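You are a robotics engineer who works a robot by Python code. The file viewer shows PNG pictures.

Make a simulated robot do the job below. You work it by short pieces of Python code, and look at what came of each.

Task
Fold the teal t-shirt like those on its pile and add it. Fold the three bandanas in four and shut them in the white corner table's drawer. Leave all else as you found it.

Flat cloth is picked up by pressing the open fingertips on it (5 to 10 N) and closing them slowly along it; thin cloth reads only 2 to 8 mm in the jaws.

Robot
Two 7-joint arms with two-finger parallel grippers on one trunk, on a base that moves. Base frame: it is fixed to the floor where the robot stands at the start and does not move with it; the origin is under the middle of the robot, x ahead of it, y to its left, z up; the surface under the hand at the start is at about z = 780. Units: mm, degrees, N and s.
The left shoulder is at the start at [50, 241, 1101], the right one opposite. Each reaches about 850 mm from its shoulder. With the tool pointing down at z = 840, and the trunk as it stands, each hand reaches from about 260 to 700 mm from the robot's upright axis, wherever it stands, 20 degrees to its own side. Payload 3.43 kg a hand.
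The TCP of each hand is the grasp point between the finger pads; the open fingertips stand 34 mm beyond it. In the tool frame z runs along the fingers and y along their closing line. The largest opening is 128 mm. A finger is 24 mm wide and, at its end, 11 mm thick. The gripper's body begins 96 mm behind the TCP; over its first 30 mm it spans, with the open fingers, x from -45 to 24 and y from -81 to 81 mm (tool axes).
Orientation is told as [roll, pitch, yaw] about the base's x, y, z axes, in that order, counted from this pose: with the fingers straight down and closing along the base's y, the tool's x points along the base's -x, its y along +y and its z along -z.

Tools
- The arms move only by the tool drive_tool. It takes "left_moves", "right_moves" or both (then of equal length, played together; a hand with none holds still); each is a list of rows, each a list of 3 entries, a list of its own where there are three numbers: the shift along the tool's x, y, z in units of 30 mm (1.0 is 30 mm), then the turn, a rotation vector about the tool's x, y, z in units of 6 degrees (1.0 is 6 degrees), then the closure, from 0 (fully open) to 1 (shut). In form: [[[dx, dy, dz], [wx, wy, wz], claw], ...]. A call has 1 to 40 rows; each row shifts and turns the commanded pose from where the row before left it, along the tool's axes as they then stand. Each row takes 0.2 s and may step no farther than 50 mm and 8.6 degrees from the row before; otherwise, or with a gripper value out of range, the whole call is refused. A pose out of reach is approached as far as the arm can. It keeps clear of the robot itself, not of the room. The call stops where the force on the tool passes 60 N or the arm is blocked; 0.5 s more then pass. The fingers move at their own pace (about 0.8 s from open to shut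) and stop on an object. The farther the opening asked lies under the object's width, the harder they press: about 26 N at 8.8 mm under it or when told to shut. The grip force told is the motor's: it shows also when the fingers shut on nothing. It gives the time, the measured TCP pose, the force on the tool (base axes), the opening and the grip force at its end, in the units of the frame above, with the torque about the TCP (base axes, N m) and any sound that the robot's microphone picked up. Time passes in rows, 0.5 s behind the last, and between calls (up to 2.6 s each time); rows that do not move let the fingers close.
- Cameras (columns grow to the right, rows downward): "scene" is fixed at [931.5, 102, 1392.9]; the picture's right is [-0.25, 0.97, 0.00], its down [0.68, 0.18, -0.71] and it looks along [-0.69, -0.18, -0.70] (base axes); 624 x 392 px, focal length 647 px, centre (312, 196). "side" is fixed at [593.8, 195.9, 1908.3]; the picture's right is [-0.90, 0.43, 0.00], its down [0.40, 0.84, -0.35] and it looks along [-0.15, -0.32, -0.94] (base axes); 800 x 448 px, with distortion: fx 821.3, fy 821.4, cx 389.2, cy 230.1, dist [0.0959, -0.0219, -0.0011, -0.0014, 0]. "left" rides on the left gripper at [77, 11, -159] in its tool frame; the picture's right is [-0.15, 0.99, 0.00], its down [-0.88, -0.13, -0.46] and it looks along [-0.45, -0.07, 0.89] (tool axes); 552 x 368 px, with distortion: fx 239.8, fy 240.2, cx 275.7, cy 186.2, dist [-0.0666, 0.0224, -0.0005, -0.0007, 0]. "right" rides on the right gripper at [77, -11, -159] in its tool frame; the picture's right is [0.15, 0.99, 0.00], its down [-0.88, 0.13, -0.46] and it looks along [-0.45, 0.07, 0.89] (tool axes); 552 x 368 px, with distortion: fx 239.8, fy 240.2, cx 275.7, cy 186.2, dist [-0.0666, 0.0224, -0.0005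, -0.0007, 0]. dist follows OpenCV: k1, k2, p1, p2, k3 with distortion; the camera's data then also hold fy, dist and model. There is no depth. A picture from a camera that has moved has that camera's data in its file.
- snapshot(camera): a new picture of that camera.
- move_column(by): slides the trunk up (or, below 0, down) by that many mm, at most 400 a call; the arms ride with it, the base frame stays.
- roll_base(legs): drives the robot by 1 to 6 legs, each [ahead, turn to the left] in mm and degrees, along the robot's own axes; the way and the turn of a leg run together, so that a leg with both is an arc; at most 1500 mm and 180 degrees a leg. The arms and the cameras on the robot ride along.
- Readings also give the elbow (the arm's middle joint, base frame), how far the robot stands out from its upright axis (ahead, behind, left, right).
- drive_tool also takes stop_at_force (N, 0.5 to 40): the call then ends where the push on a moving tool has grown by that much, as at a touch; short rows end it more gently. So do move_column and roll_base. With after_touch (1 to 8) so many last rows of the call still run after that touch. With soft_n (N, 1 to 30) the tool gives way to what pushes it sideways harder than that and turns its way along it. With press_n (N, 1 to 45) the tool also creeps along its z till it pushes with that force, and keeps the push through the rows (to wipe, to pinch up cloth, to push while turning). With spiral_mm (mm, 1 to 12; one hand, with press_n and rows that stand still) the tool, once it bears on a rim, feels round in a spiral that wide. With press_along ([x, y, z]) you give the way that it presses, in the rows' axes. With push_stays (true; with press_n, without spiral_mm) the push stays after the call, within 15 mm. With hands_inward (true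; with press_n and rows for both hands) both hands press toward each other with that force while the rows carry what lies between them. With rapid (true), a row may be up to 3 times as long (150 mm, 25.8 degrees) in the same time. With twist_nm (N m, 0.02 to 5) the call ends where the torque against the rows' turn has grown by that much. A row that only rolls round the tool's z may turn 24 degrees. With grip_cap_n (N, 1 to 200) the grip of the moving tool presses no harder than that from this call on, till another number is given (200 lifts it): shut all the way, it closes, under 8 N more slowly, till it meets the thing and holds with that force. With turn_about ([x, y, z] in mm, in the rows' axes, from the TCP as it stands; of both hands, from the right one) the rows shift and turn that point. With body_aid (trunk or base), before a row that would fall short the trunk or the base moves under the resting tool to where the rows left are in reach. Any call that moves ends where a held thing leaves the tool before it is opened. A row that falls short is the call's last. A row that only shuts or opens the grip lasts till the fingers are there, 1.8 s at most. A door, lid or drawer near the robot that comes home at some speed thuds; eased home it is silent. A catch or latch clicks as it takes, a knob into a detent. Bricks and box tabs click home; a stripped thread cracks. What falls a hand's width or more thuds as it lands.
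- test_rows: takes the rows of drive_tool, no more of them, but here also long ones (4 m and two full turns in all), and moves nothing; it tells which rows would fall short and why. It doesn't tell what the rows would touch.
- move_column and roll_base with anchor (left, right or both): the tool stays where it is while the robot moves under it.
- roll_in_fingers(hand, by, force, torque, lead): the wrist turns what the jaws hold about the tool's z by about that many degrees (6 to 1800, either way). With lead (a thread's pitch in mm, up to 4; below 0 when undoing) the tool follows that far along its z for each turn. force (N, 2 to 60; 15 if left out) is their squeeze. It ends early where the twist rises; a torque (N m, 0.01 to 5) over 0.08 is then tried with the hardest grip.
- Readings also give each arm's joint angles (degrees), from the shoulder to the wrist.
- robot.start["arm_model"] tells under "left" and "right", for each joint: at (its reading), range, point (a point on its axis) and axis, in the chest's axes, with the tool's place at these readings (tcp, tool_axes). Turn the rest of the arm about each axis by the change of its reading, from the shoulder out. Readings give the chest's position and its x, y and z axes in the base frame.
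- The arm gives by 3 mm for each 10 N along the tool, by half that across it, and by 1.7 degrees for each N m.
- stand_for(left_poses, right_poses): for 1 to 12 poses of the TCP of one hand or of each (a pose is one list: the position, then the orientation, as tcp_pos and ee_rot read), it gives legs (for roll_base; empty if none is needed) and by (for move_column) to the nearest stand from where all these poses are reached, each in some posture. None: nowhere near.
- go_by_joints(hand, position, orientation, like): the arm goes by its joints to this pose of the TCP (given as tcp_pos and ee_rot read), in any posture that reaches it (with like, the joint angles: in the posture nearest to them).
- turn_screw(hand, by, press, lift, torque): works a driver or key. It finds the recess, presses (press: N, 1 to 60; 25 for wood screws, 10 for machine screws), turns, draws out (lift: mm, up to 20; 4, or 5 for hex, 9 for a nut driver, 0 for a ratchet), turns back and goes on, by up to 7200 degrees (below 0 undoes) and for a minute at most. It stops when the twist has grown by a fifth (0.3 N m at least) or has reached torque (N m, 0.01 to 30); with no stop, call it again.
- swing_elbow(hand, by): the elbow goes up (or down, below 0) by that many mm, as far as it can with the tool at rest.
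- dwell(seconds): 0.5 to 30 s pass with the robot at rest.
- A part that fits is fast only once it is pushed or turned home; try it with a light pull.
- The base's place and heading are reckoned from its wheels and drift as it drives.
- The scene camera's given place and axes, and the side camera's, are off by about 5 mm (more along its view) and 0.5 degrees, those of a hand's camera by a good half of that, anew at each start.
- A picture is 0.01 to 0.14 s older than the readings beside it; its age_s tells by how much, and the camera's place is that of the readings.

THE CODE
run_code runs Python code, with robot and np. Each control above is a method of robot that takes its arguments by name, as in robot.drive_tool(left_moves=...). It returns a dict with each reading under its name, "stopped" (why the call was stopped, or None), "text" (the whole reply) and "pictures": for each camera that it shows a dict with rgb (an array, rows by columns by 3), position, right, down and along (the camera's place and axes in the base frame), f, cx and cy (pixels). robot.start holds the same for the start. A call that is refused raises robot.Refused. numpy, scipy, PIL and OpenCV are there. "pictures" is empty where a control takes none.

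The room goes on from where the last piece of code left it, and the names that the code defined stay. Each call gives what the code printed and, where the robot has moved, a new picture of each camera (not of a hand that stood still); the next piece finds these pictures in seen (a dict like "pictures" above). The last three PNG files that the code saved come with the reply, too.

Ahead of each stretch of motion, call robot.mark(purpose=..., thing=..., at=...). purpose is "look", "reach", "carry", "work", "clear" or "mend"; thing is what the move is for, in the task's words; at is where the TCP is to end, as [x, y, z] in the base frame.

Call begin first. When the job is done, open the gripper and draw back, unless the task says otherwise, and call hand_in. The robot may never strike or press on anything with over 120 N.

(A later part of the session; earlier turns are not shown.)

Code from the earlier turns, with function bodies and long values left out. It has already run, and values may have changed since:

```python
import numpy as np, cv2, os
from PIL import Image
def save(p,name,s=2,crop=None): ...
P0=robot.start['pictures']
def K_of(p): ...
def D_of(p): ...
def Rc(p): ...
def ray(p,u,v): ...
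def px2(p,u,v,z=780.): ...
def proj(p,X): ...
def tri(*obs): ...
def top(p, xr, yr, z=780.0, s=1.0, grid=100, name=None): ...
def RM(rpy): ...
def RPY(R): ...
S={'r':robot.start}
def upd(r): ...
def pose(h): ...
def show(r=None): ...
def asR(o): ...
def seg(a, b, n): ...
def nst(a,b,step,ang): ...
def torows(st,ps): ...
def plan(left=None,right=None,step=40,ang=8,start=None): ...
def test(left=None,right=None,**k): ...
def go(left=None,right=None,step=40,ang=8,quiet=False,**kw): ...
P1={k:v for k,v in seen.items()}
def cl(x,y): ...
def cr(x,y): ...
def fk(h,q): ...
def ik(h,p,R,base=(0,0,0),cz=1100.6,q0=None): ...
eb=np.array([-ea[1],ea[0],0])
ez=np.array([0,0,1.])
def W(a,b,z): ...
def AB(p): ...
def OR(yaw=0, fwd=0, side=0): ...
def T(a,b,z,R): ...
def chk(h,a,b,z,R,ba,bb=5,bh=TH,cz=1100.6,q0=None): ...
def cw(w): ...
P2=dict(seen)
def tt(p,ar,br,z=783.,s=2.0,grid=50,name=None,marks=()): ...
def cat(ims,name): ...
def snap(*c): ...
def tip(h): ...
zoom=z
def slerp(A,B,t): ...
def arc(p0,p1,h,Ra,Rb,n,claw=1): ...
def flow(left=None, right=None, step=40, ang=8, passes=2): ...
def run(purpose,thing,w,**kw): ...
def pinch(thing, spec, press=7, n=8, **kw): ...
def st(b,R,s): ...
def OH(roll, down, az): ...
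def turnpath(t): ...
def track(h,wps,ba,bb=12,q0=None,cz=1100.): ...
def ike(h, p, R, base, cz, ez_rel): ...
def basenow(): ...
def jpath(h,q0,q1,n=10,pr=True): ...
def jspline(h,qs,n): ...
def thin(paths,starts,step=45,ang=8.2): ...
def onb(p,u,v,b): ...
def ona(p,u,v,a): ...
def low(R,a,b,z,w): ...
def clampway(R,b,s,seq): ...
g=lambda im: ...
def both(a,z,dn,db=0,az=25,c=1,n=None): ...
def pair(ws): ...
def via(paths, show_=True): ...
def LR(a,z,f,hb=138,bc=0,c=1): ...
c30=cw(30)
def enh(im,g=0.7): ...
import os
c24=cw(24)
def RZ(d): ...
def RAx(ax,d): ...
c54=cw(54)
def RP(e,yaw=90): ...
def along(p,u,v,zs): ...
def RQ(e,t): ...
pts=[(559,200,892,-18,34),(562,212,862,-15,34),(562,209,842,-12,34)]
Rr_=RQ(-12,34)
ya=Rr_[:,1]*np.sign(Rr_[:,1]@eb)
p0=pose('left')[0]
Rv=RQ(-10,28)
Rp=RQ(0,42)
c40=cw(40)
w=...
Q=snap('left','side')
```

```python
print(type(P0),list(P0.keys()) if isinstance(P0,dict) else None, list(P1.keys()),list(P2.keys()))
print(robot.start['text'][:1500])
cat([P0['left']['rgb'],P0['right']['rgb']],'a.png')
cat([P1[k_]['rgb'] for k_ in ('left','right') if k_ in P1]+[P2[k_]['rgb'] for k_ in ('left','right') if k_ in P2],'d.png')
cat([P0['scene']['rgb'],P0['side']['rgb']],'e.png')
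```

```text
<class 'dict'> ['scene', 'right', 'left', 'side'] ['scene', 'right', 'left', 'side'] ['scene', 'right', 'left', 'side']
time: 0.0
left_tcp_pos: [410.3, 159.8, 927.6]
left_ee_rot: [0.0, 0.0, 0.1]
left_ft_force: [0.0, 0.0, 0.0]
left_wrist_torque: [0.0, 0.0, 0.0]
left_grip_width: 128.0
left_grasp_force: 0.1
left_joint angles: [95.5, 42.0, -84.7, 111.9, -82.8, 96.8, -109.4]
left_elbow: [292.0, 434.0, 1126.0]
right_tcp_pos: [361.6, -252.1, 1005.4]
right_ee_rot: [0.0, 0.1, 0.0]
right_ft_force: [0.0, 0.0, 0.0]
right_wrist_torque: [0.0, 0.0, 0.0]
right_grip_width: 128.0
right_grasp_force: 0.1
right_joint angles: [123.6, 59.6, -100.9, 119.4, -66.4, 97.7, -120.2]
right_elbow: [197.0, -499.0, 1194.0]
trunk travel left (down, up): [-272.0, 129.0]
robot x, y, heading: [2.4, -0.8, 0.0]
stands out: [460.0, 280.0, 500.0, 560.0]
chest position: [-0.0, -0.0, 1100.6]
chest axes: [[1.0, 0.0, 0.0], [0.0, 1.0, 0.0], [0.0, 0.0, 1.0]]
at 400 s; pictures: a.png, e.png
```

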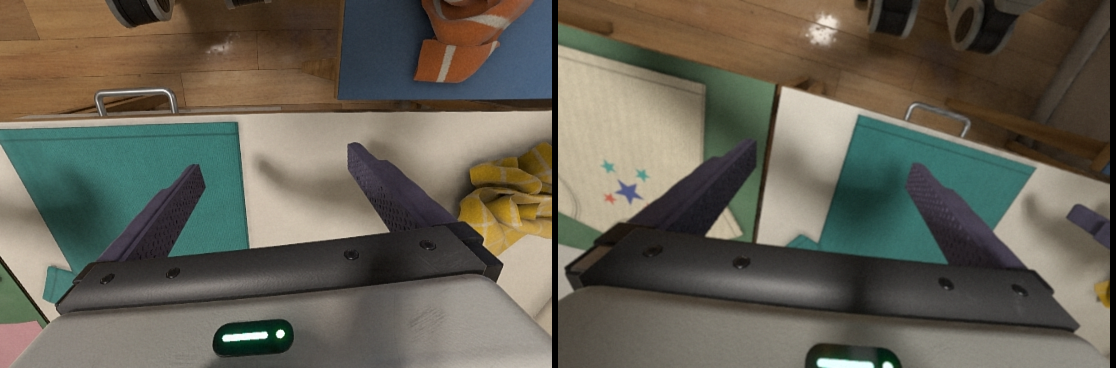

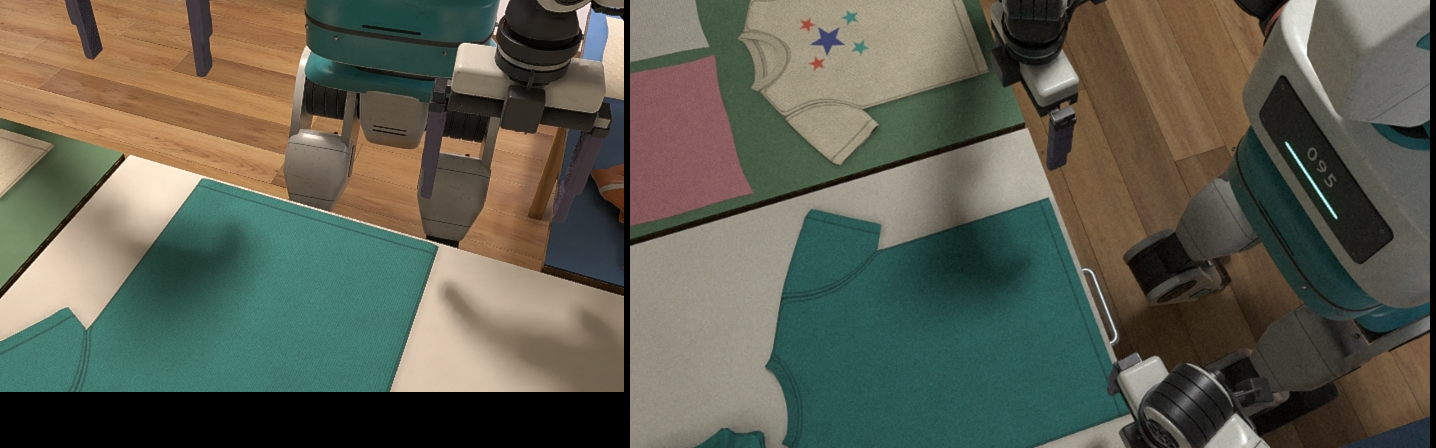

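```python
fs=sorted(os.listdir('pics'));print(len(fs),fs[:12],fs[-6:])
import glob
L_=[f for f in fs if f.endswith('.png') and ('left' in f or 'right' in f)]
print(len(L_))
ims=[np.array(Image.open('pics/'+f).convert('RGB').resize((230,153))) for f in L_]
def sheet(ims,names,name,cols=8):
    rows=[]
    for i in range(0,len(ims),cols):
        row=[]
        for im,n_ in zip(ims[i:i+cols],names[i:i+cols]):
            im=im.copy();cv2.putText(im,n_[:22],(2,148),0,0.42,(255,255,0),1);row.append(im)
        while len(row)<cols: row.append(np.zeros_like(ims[0]))
        rows.append(np.hstack(row))
    Image.fromarray(np.vstack(rows)).save(name)
sheet(ims[:72],L_[:72],'sheet1.png')
```

```text
1362 ['000_left.json', '000_left.png', '000_right.json', '000_right.png', '000_scene.json', '000_scene.png', '000_side.json', '000_side.png', '001_left.json', '001_left.png', '001_right.json', '001_right.png'] ['592_right.json', '592_right.png', '592_scene.json', '592_scene.png', '592_side.json', '592_side.png']
348
at 400 s; pictures: sheet1.png
```

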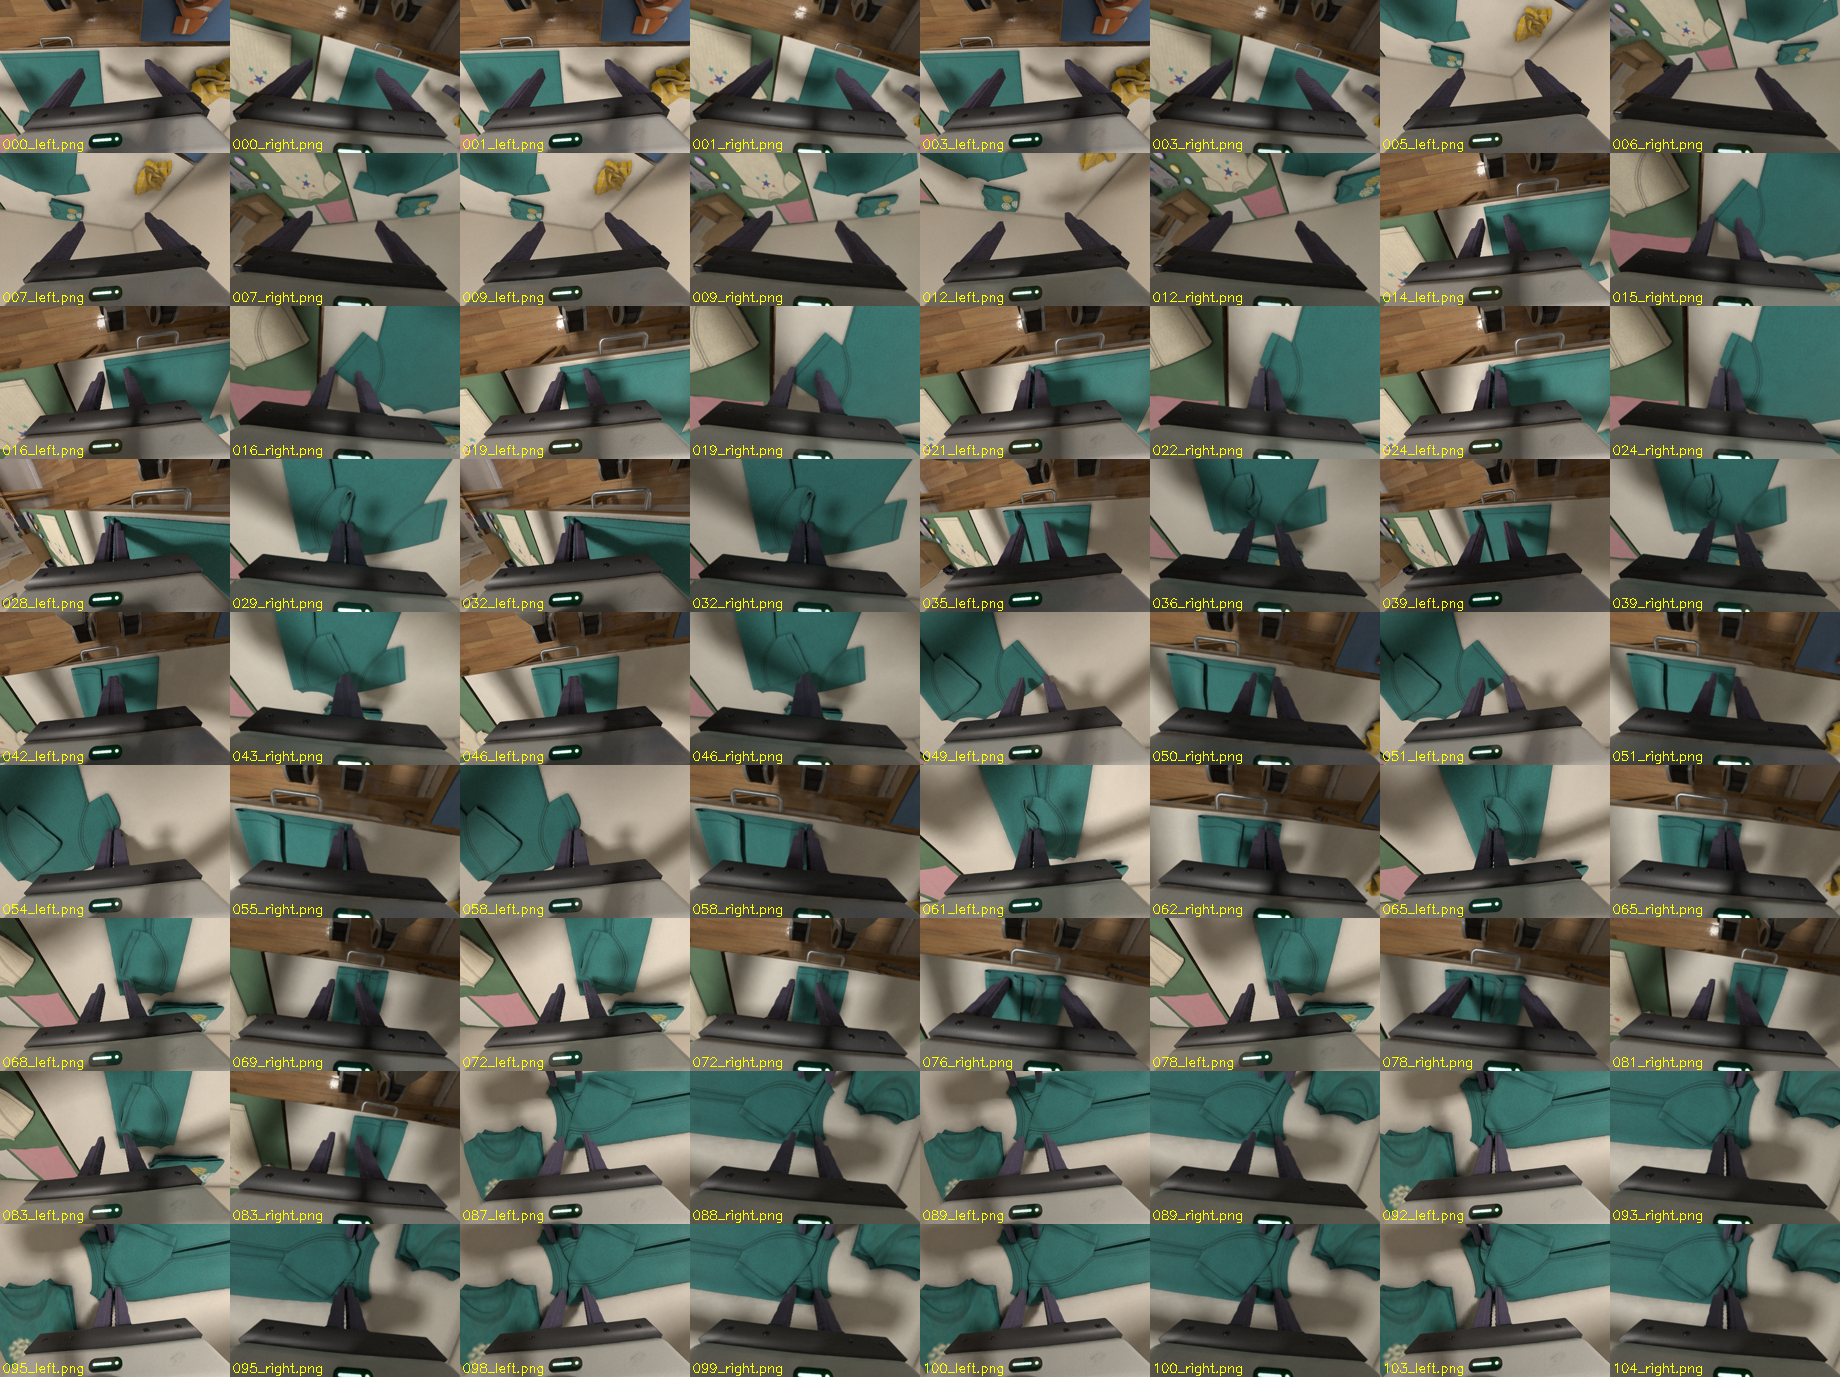

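```python
idx=list(range(72,348,2))
sheet([ims[i] for i in idx[:72]],[L_[i] for i in idx[:72]],'sheet2.png')
print(open('pics/007_right.json').read()[:600])
cat([tt(P1['right'],(-100,720),(-1400,-200),781,1.0,grid=100)],'green.png')
```

```text
{"position": [314.2, -204.8, 1324.6], "right": [0.3897, 0.9176, -0.0787], "down": [0.503, -0.1406, 0.8527], "along": [0.7714, -0.3719, -0.5164], "f": 239.8, "cx": 275.7, "cy": 186.2, "fy": 240.2, "dist": [-0.0666, 0.0224, -0.0005, -0.0007, 0], "model": "radial", "age_s": 0.023}
at 400 s; pictures: sheet2.png, green.png
```

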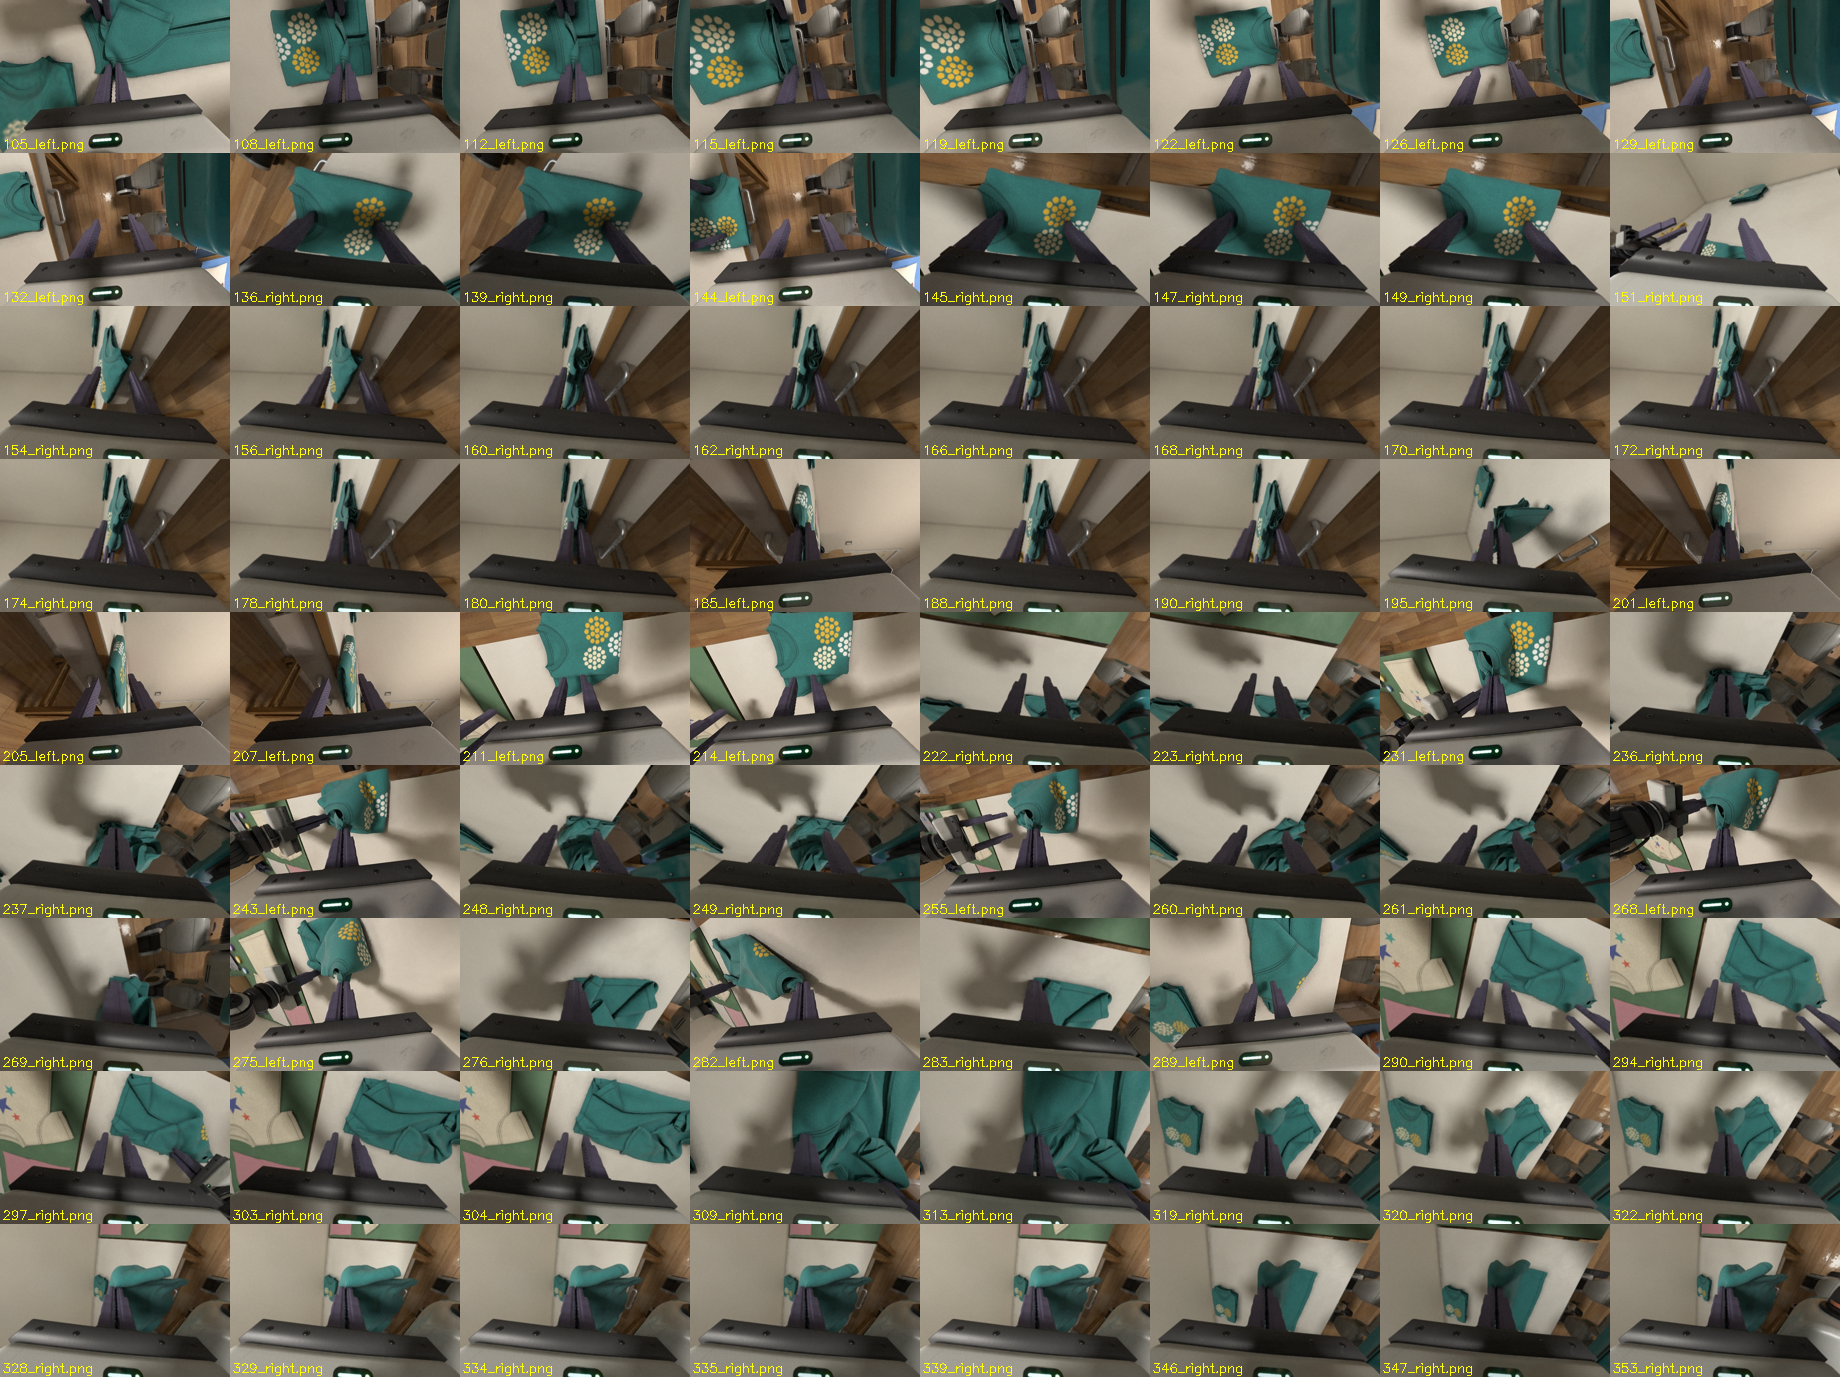

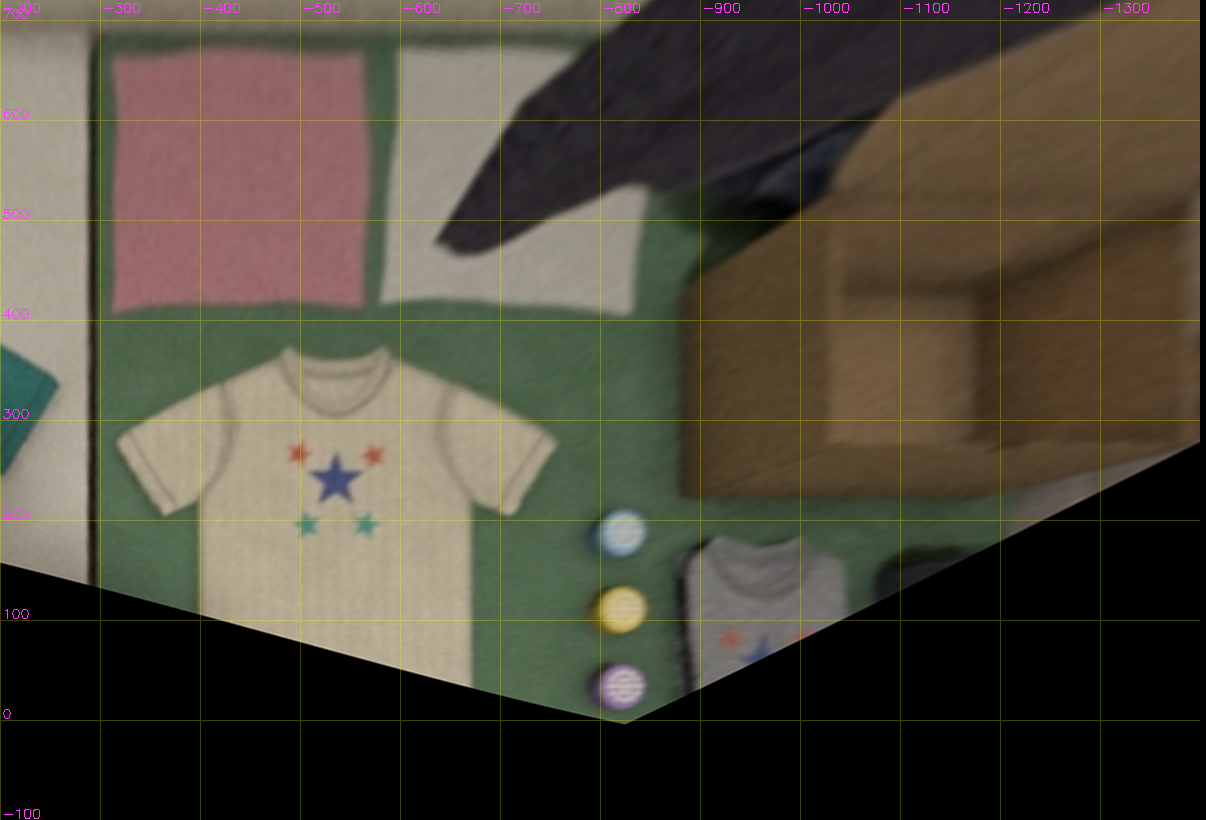

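```python
import json
def ld(n):
    d=json.load(open('pics/'+n+'.json'));d['rgb']=np.array(Image.open('pics/'+n+'.png').convert('RGB'))
    for k_ in ('position','right','down','along'): d[k_]=np.array(d[k_])
    return d
print([f for f in L_ if 120<=int(f[:3])<=210])
A_=ld('132_left');B_=ld('185_left');C_=ld('154_right')
print(AB(A_['position']),AB(B_['position']),AB(C_['position']))
cat([enh(cv2.resize(A_['rgb'],None,fx=1.6,fy=1.6),0.6),enh(cv2.resize(B_['rgb'],None,fx=1.6,fy=1.6),0.5)],'s1.png')
sd=[f for f in fs if f.endswith('side.png') and 128<=int(f[:3])<=135];print(sd)
D_=ld(sd[-1][:-4]);E_=ld(sd[-1][:3]+'_scene') if os.path.exists('pics/'+sd[-1][:3]+'_scene.png') else None
cat([enh(D_['rgb'],0.6)]+([E_['rgb']] if E_ else []),'s2.png')
```

```text
['122_left.png', '123_right.png', '126_left.png', '126_right.png', '129_left.png', '130_right.png', '132_left.png', '132_right.png', '136_right.png', '139_left.png', '139_right.png', '141_right.png', '144_left.png', '145_left.png', '145_right.png', '147_left.png', '147_right.png', '149_left.png', '149_right.png', '151_left.png', '151_right.png', '153_left.png', '154_right.png', '156_left.png', '156_right.png', '159_left.png', '160_right.png', '162_left.png', '162_right.png', '165_left.png', '166_right.png', '168_left.png', '168_right.png', '169_right.png', '170_right.png', '171_right.png', '172_right.png', '173_right.png', '174_right.png', '177_left.png', '178_right.png', '180_left.png', '180_right.png', '183_right.png', '185_left.png', '185_right.png', '188_right.png', '190_left.png', '190_right.png', '195_left.png', '195_right.png', '198_right.png', '201_left.png', '201_right.png', '205_left.png', '205_right.png', '207_left.png', '207_right.png']
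[-189.9   43.5 1098.6] [-148.5  230.2  839.5] [-207.3 -217.5  856.2]
['131_side.png', '132_side.png']
at 400 s; pictures: s1.png, s2.png
```

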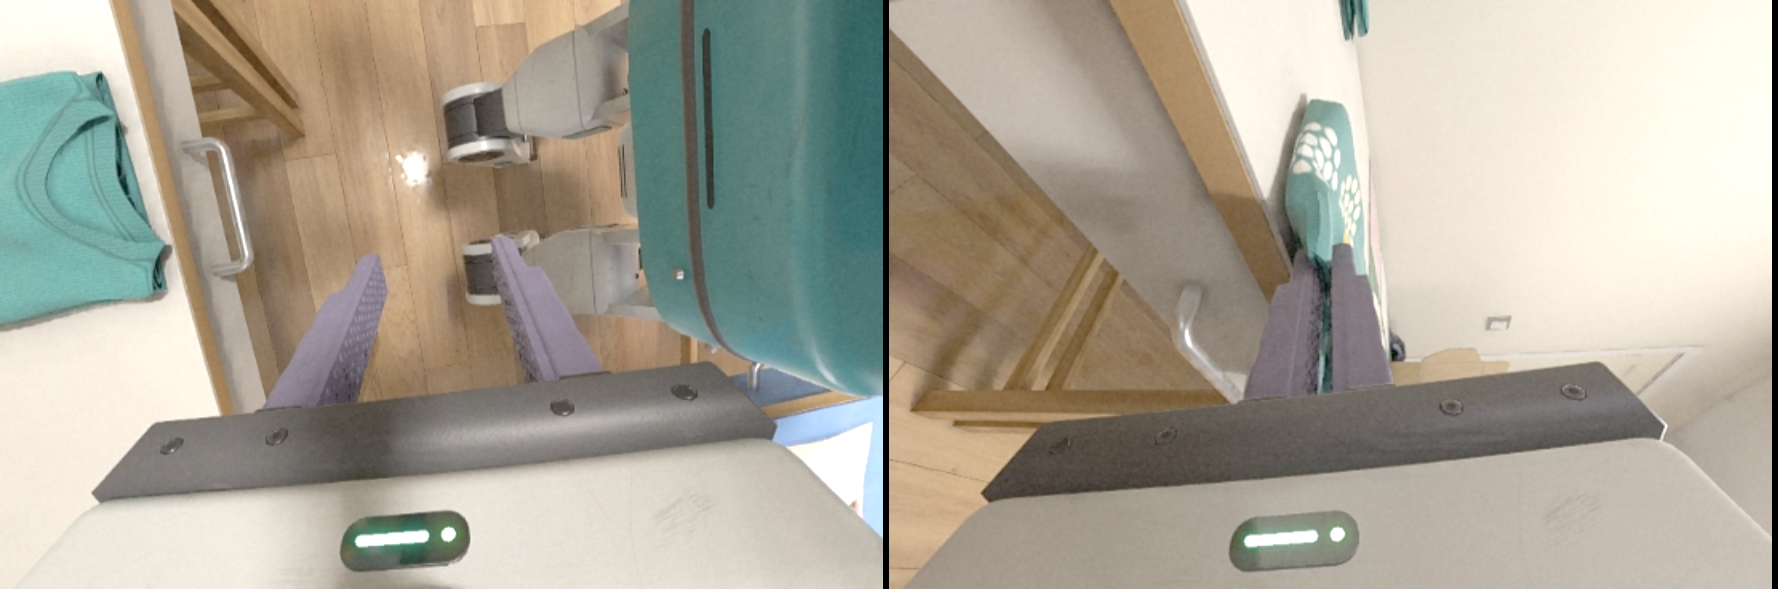

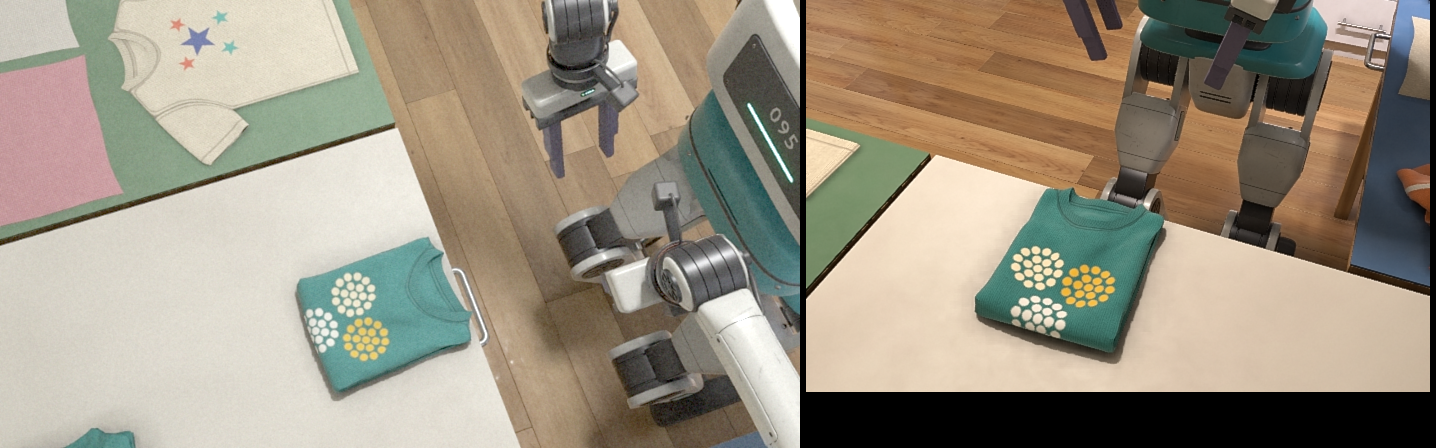

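```python
X,e=tri((A_,278,76),(D_,560,245));print('R knee front',AB(X),e)
X,e=tri((A_,290,172),(D_,613,372));print('L knee front',AB(X),e)
print('leg feet',AB(px2(A_,300/1.6,133/1.6,0)),AB(px2(A_,297/1.6,106/1.6,0)))
print('L wheel',[AB(px2(D_,u,v,z_)) for u,v,z_ in ((655,420,100),(735,400,100),(655,420,50))])
print('blue leg',AB(px2(E_,538,217,0)),'blue corner',AB(px2(E_,543,267,783)))
print('cream corner',AB(px2(Q['scene'] if 'scene' in Q else seen['scene'],593,95,783)),AB(px2(seen['scene'],607,17,783)))
print('blue handle',[AB(px2(seen['scene'],560,35,z_)) for z_ in (700,720)],[AB(px2(seen['scene'],558,68,z_)) for z_ in (700,720)])
print(S['r']['stands out'])
cat([tt(Q['side'],(330,720),(-700,-250),781,1.8,grid=50)],'s3.png')
```

```text
R knee front [-291.5 -130.1  404.9] [np.float64(4.9495033269491024), np.float64(4.94950332694906)]
L knee front [-274.5  131.9  461.8] [np.float64(6.950477444732807), np.float64(6.950477444732837)]
leg feet [  37.5 -244.8   -0. ] [  31.9 -313.2    0. ]
L wheel [array([-426. ,  213.4,  100. ]), array([-605.3,  226.5,  100. ]), array([-443.2,  211.8,   50. ])]
blue leg [-927.5  362.4    0. ] blue corner [-20.4 299.1 783. ]
cream corner [-406.3  327.8  783. ] [-669.8  332.9  783. ]
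blue handle [array([-724.3,  264.1,  700. ]), array([-687.8,  262.9,  720. ])] [array([-600.8,  273.9,  700. ]), array([-567.9,  272.3,  720. ])]
[740.0, 280.0, 370.0, 560.0]
at 400 s; pictures: s3.png
```

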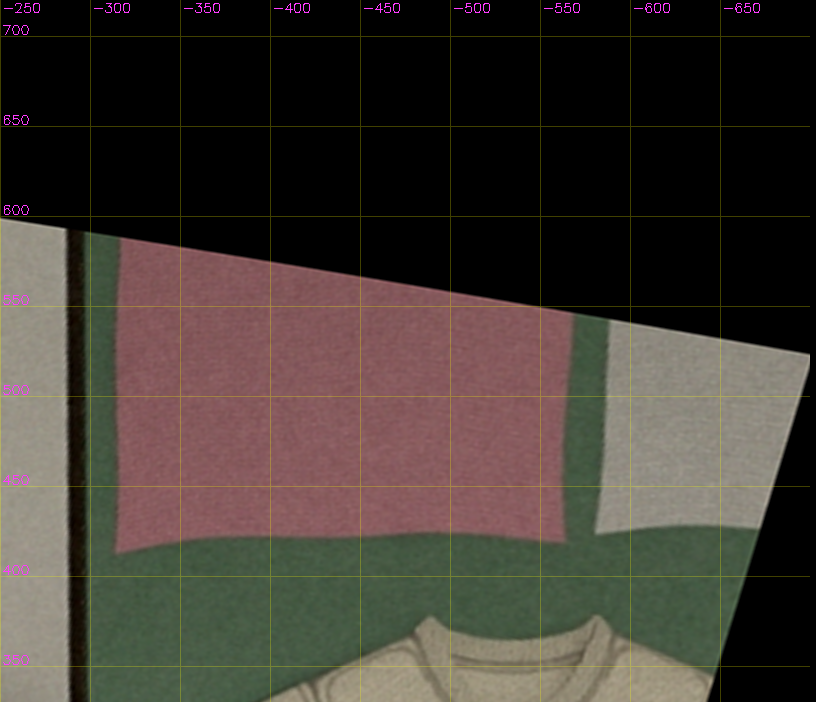

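```python
Rt=OR(0,18)
w=flow(left=[(T(400,140,985,OR(0,22)),OR(0,22),c30),(T(265,125,980,Rt),Rt,c30)],right=[(T(200,-150,945,OR(12,9)),OR(12,9),c30),(T(265,-99,980,Rt),Rt,c30)])
r=run('clear','teal t-shirt',w,quiet=True)
if r and not r['stopped']:
    robot.mark(purpose='reach',thing='bandana',at=[float(v) for v in W(130,-800,1012)])
    r=upd(robot.roll_base(legs=[[-314,90],[-503,0],[0,-90],[60,0]]));show(r);print(AB(np.array(r['chest position'])),tip('left'),tip('right'))
Q=snap('scene','side','left','right')
cat([enh(Q['left']['rgb']),enh(Q['right']['rgb'])],'s1.png')
```

```text
tips [265.3 125.6 979.2] [266.2 -99.3 979.5]
t 413.6 stopped: None base [-45.8, -690.3, -5.4] chest [-46.8, -689.2, 1104.8]
  left [415.8, -620.2, 1011.7] [0.1, -18.0, -5.5] F [0.0, 0.0, -2.1] w 30.1 gf 0.1 q [103.7, 33.8, -80.7, 110.9, 89.1, -97.7, 76.7] el [299.0, -323.0, 1171.0]
  right [395.8, -843.1, 1011.3] [-0.3, -17.7, -5.5] F [-0.4, -1.0, 0.0] w 30.1 gf 0.0 q [106.2, 33.5, -83.8, 110.2, 90.6, -95.8, 76.7] el [222.0, -1112.0, 1182.0]
  > cut short: leg 1
[-334.9 -684.6 1104.8] [ 126.4 -559.4  979.4] [ 133.5 -783.3  978.9]
at 414 s; pictures: scene, right, left, side, s1.png
```

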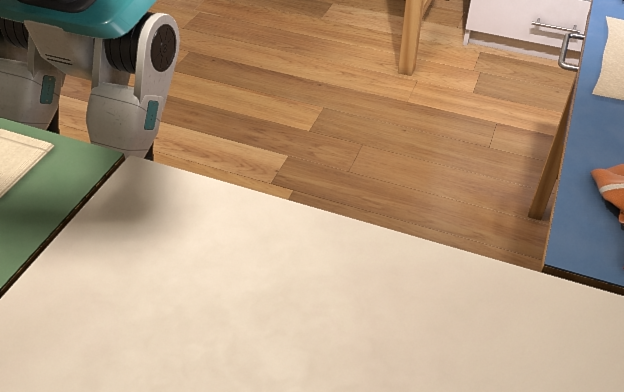

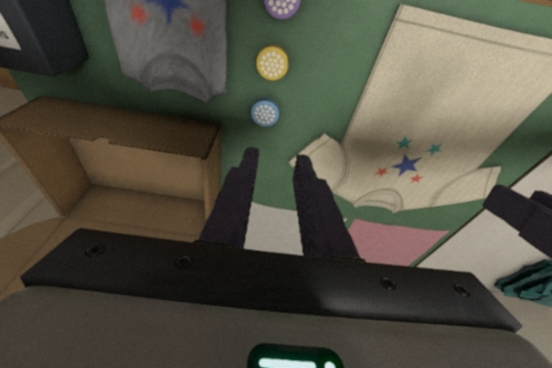

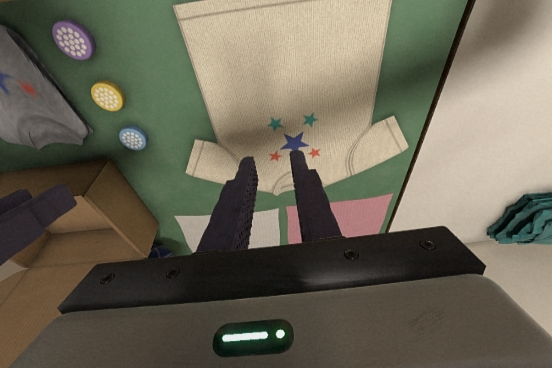

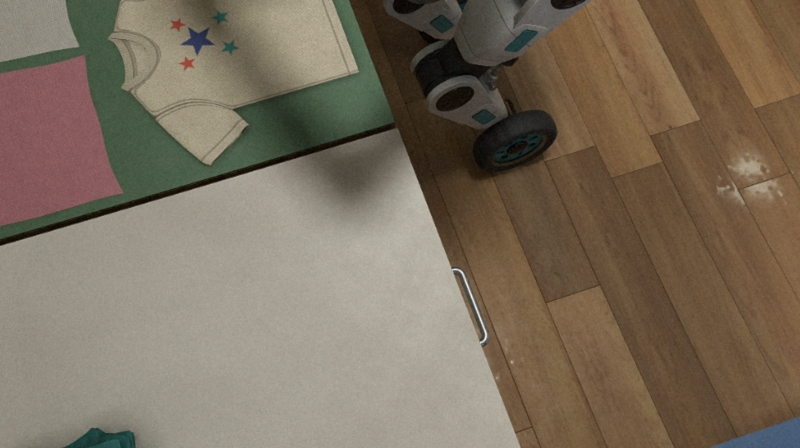

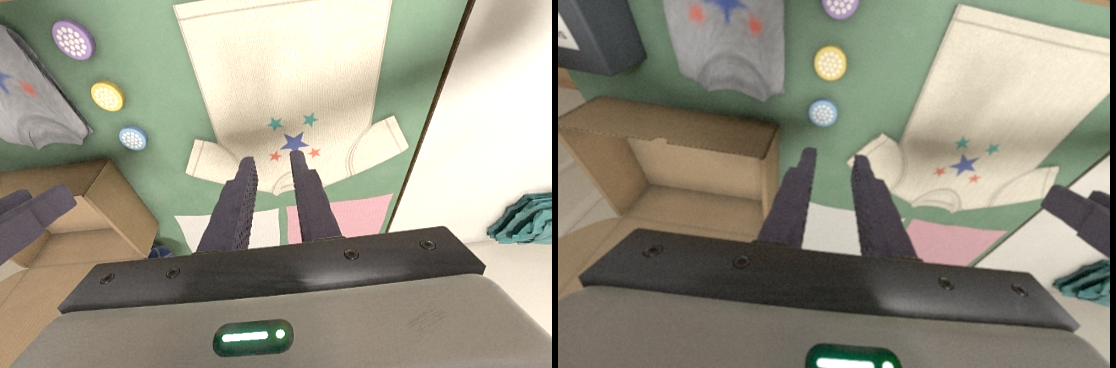

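```python
print(r['text'])
cat([enh(zoom(Q['left'],(470,170,552,260),7)),enh(zoom(Q['right'],(470,240,552,330),7))],'s2.png')
cat([tt(Q['left'],(-50,620),(-1000,-250),781,1.2,grid=50),tt(Q['right'],(-50,620),(-1000,-250),781,1.2,grid=50)],'s3.png')
for n_,a_,b_ in (('rim near-left',(82,196),(206,158)),('base near-left',(108,161),(221,127))):
    X,e=tri((Q['left'],*a_),(Q['right'],*b_));print(n_,AB(X),e)
```

```text
time: 413.6
left_tcp_pos: [415.8, -620.2, 1011.7]
left_ee_rot: [0.1, -18.0, -5.5]
left_ft_force: [0.0, 0.0, -2.1]
left_wrist_torque: [0.05, -0.01, 0.03]
left_grip_width: 30.1
left_grasp_force: 0.1
left_joint angles: [103.7, 33.8, -80.7, 110.9, 89.1, -97.7, 76.7]
left_elbow: [299.0, -323.0, 1171.0]
right_tcp_pos: [395.8, -843.1, 1011.3]
right_ee_rot: [-0.3, -17.7, -5.5]
right_ft_force: [-0.4, -1.0, 0.0]
right_wrist_torque: [-0.05, -0.08, -0.01]
right_grip_width: 30.1
right_grasp_force: 0.0
right_joint angles: [106.2, 33.5, -83.8, 110.2, 90.6, -95.8, 76.7]
right_elbow: [222.0, -1112.0, 1182.0]
trunk travel left (down, up): [-276.0, 125.0]
robot x, y, heading: [-45.8, -690.3, -5.4]
stands out: [480.0, 280.0, 460.0, 460.0]
chest position: [-46.8, -689.2, 1104.8]
chest axes: [[0.9955, -0.0948, -0.0004], [0.0948, 0.9955, 0.0], [0.0004, 0.0, 1.0]]
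cut short: leg 1
rim near-left [ 226.1 -873.3  878. ] [np.float64(1.6101580133794478), np.float64(1.6101580133795272)]
base near-left [ 226.6 -870.5  791.7] [np.float64(1.0018019339974635), np.float64(1.001801933997391)]
at 414 s; pictures: s2.png, s3.png
```

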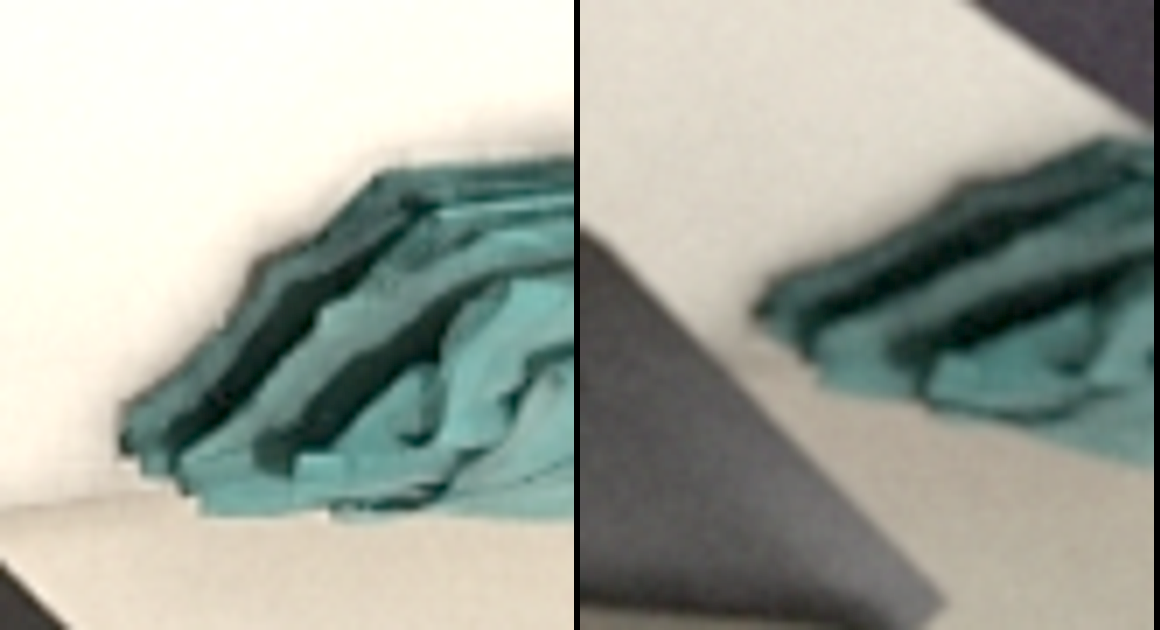

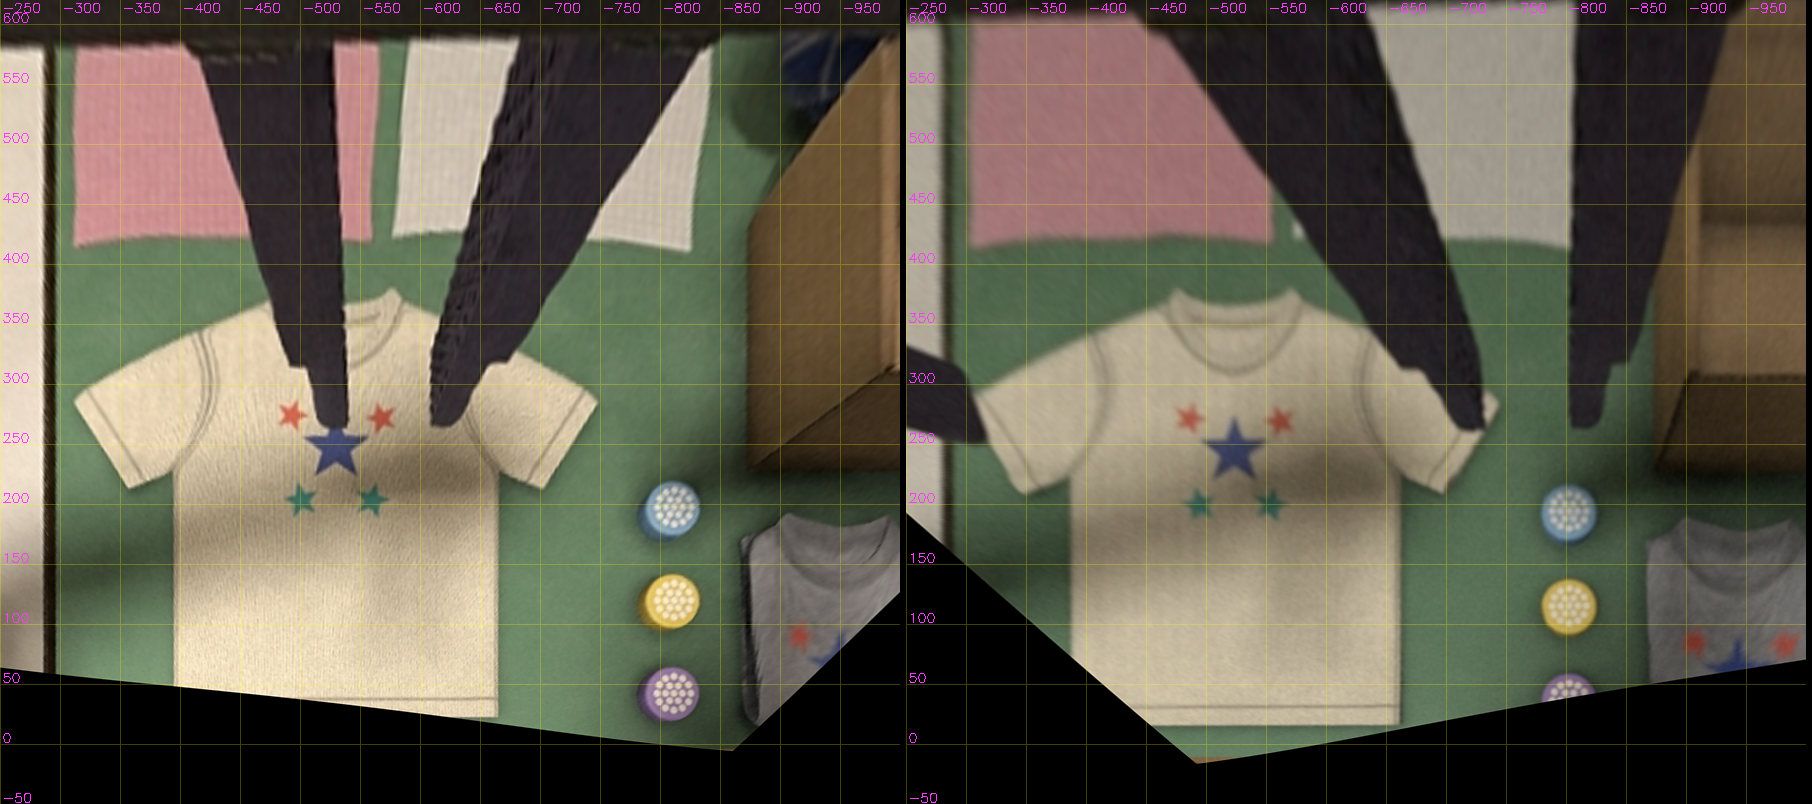

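```python
RgL=OR(0,20);RgR=RZ(-15)@OR(0,24)
robot.mark(purpose='reach',thing='bandana',at=[float(v) for v in T(433,-795,830,RgR)])
r=upd(robot.roll_base(legs=[[118,0]]));print(r['stopped'],r['text'].split('\n')[-1],AB(np.array(r['chest position'])))
w=flow(left=[(T(400,-595,900,RgL),RgL,c30),(T(443,-603,835,RgL),RgL,c30)],right=[(T(390,-785,910,RgR),RgR,c30),(T(432,-790,835,RgR),RgR,c30)])
r=run('reach','bandana',w)
Q=snap('side','left','right')
cat([tt(Q['left'],(340,520),(-700,-520),781,3,grid=20),tt(Q['right'],(340,520),(-900,-720),781,3,grid=20),tt(Q['side'],(340,520),(-700,-520),781,3,grid=20)],'s1.png')
```

```text
None chest axes: [[0.9954, -0.0954, -0.0003], [0.0954, 0.9954, 0.0], [0.0003, 0.0, 1.0]] [-217.6 -681.8 1104.8]
t 417.7 stopped: None base [66.1, -701.2, -5.5] chest [70.2, -700.7, 1105.5]
  left [722.9, -701.8, 867.4] [0.0, -20.1, -7.1] F [-0.3, -1.1, 1.1] w 30.1 gf 0.0 q [87.7, 10.5, -89.0, 59.9, 72.6, -76.0, 49.6] el [453.0, -458.0, 1093.0]
  right [688.9, -882.6, 866.1] [0.0, -23.8, -22.0] F [-1.2, -0.4, 1.2] w 30.1 gf 0.0 q [90.1, 19.3, -94.7, 73.2, 68.6, -78.1, 73.6] el [387.0, -1057.0, 1104.0]
  > left joints allow a turn about the tool's z of: [220.0, -150.0]
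  > right joints allow a turn about the tool's z of: [100.0, -250.0]
tips [ 442.3 -603.3  835.5] [ 432.2 -790.5  835. ]
at 418 s; pictures: scene, right, left, side, s1.png
```

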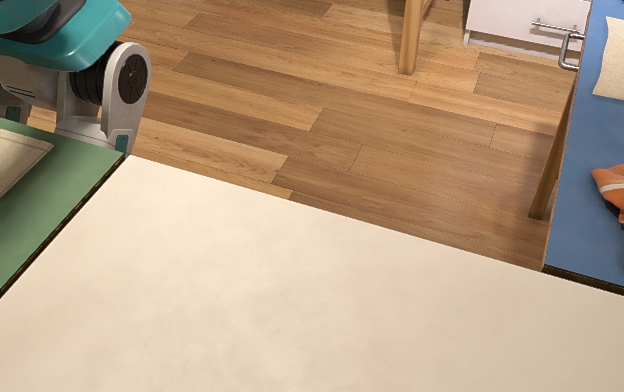

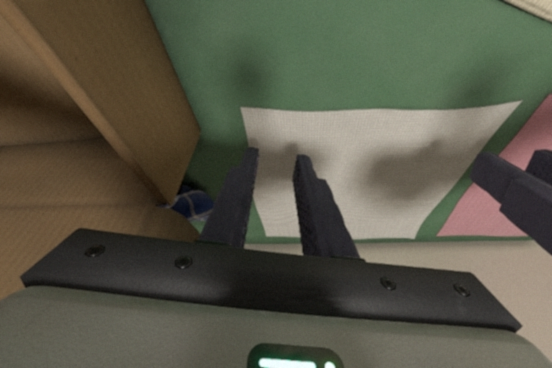

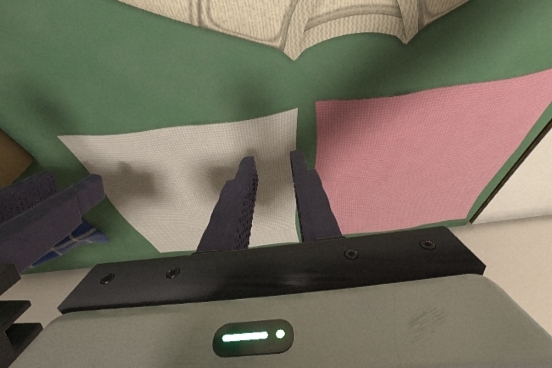

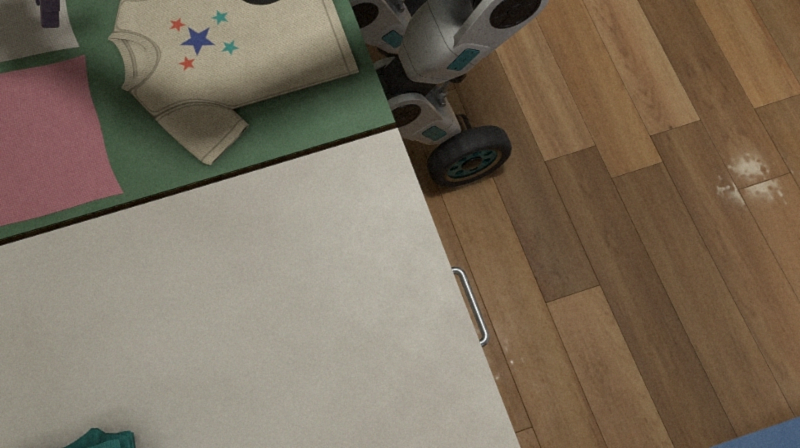

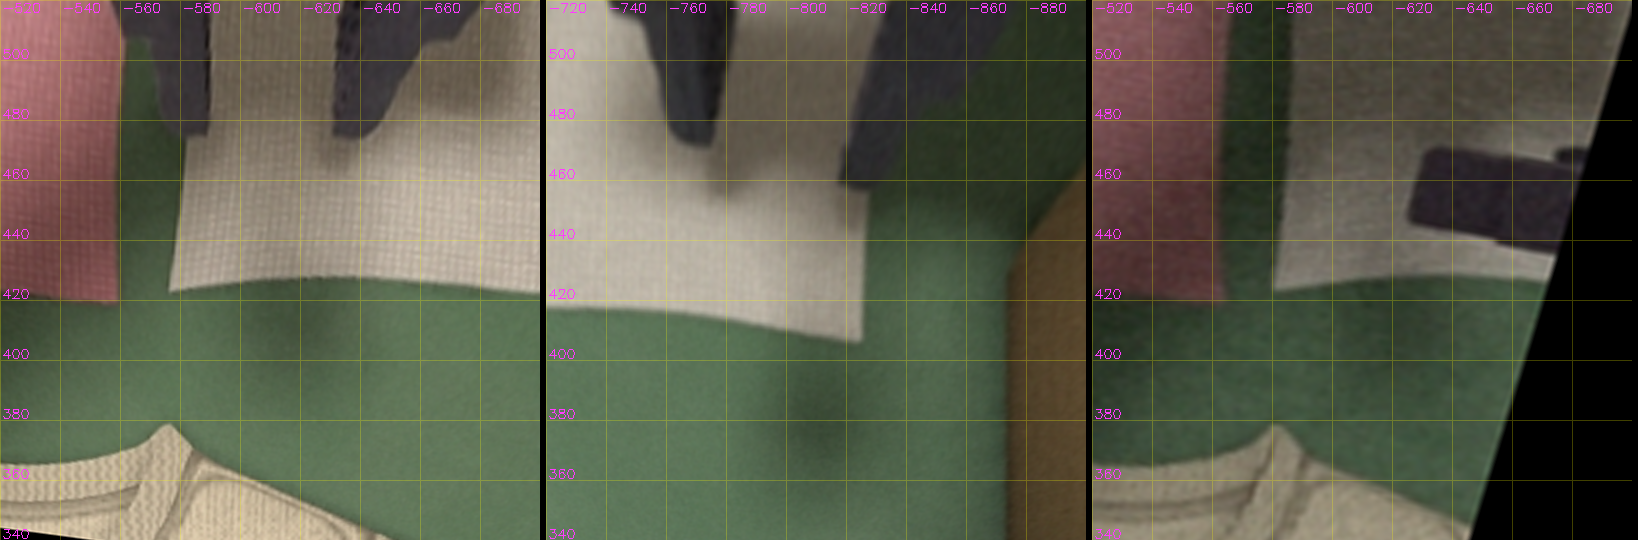

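```python
r=pinch('bandana',{'left':(446,-604,791,RgL,-14*RgL[:,1]),'right':(433,-800,792,RgR,14*RgR[:,1])},press=7,n=9)
Q=snap('side','left','right')
cat([enh(zoom(Q['left'],(150,80,400,250),3)),enh(zoom(Q['right'],(150,80,400,250),3))],'s2.png')
```

```text
t 422.4 stopped: None base [66.1, -701.2, -5.5] chest [68.7, -700.5, 1105.0]
  left [729.5, -716.3, 817.1] [-0.1, -20.2, -6.9] F [0.6, 1.3, 7.4] w 1.9 gf 20.7 q [83.4, 5.8, -91.6, 52.2, 71.3, -70.4, 48.5] el [451.0, -483.0, 1069.0]
  right [698.2, -880.7, 816.9] [-0.1, -24.6, -22.2] F [-3.0, -3.1, 6.8] w 1.9 gf 18.9 q [85.9, 16.8, -97.6, 68.4, 65.6, -72.6, 74.4] el [390.0, -1044.0, 1081.0]
  > left joints allow a turn about the tool's z of: [220.0, -130.0]
  > right joints allow a turn about the tool's z of: [100.0, -250.0]
tips [ 450.7 -616.9  785.2] [ 441.6 -787.7  786. ]
at 422 s; pictures: scene, right, left, side, s2.png
```

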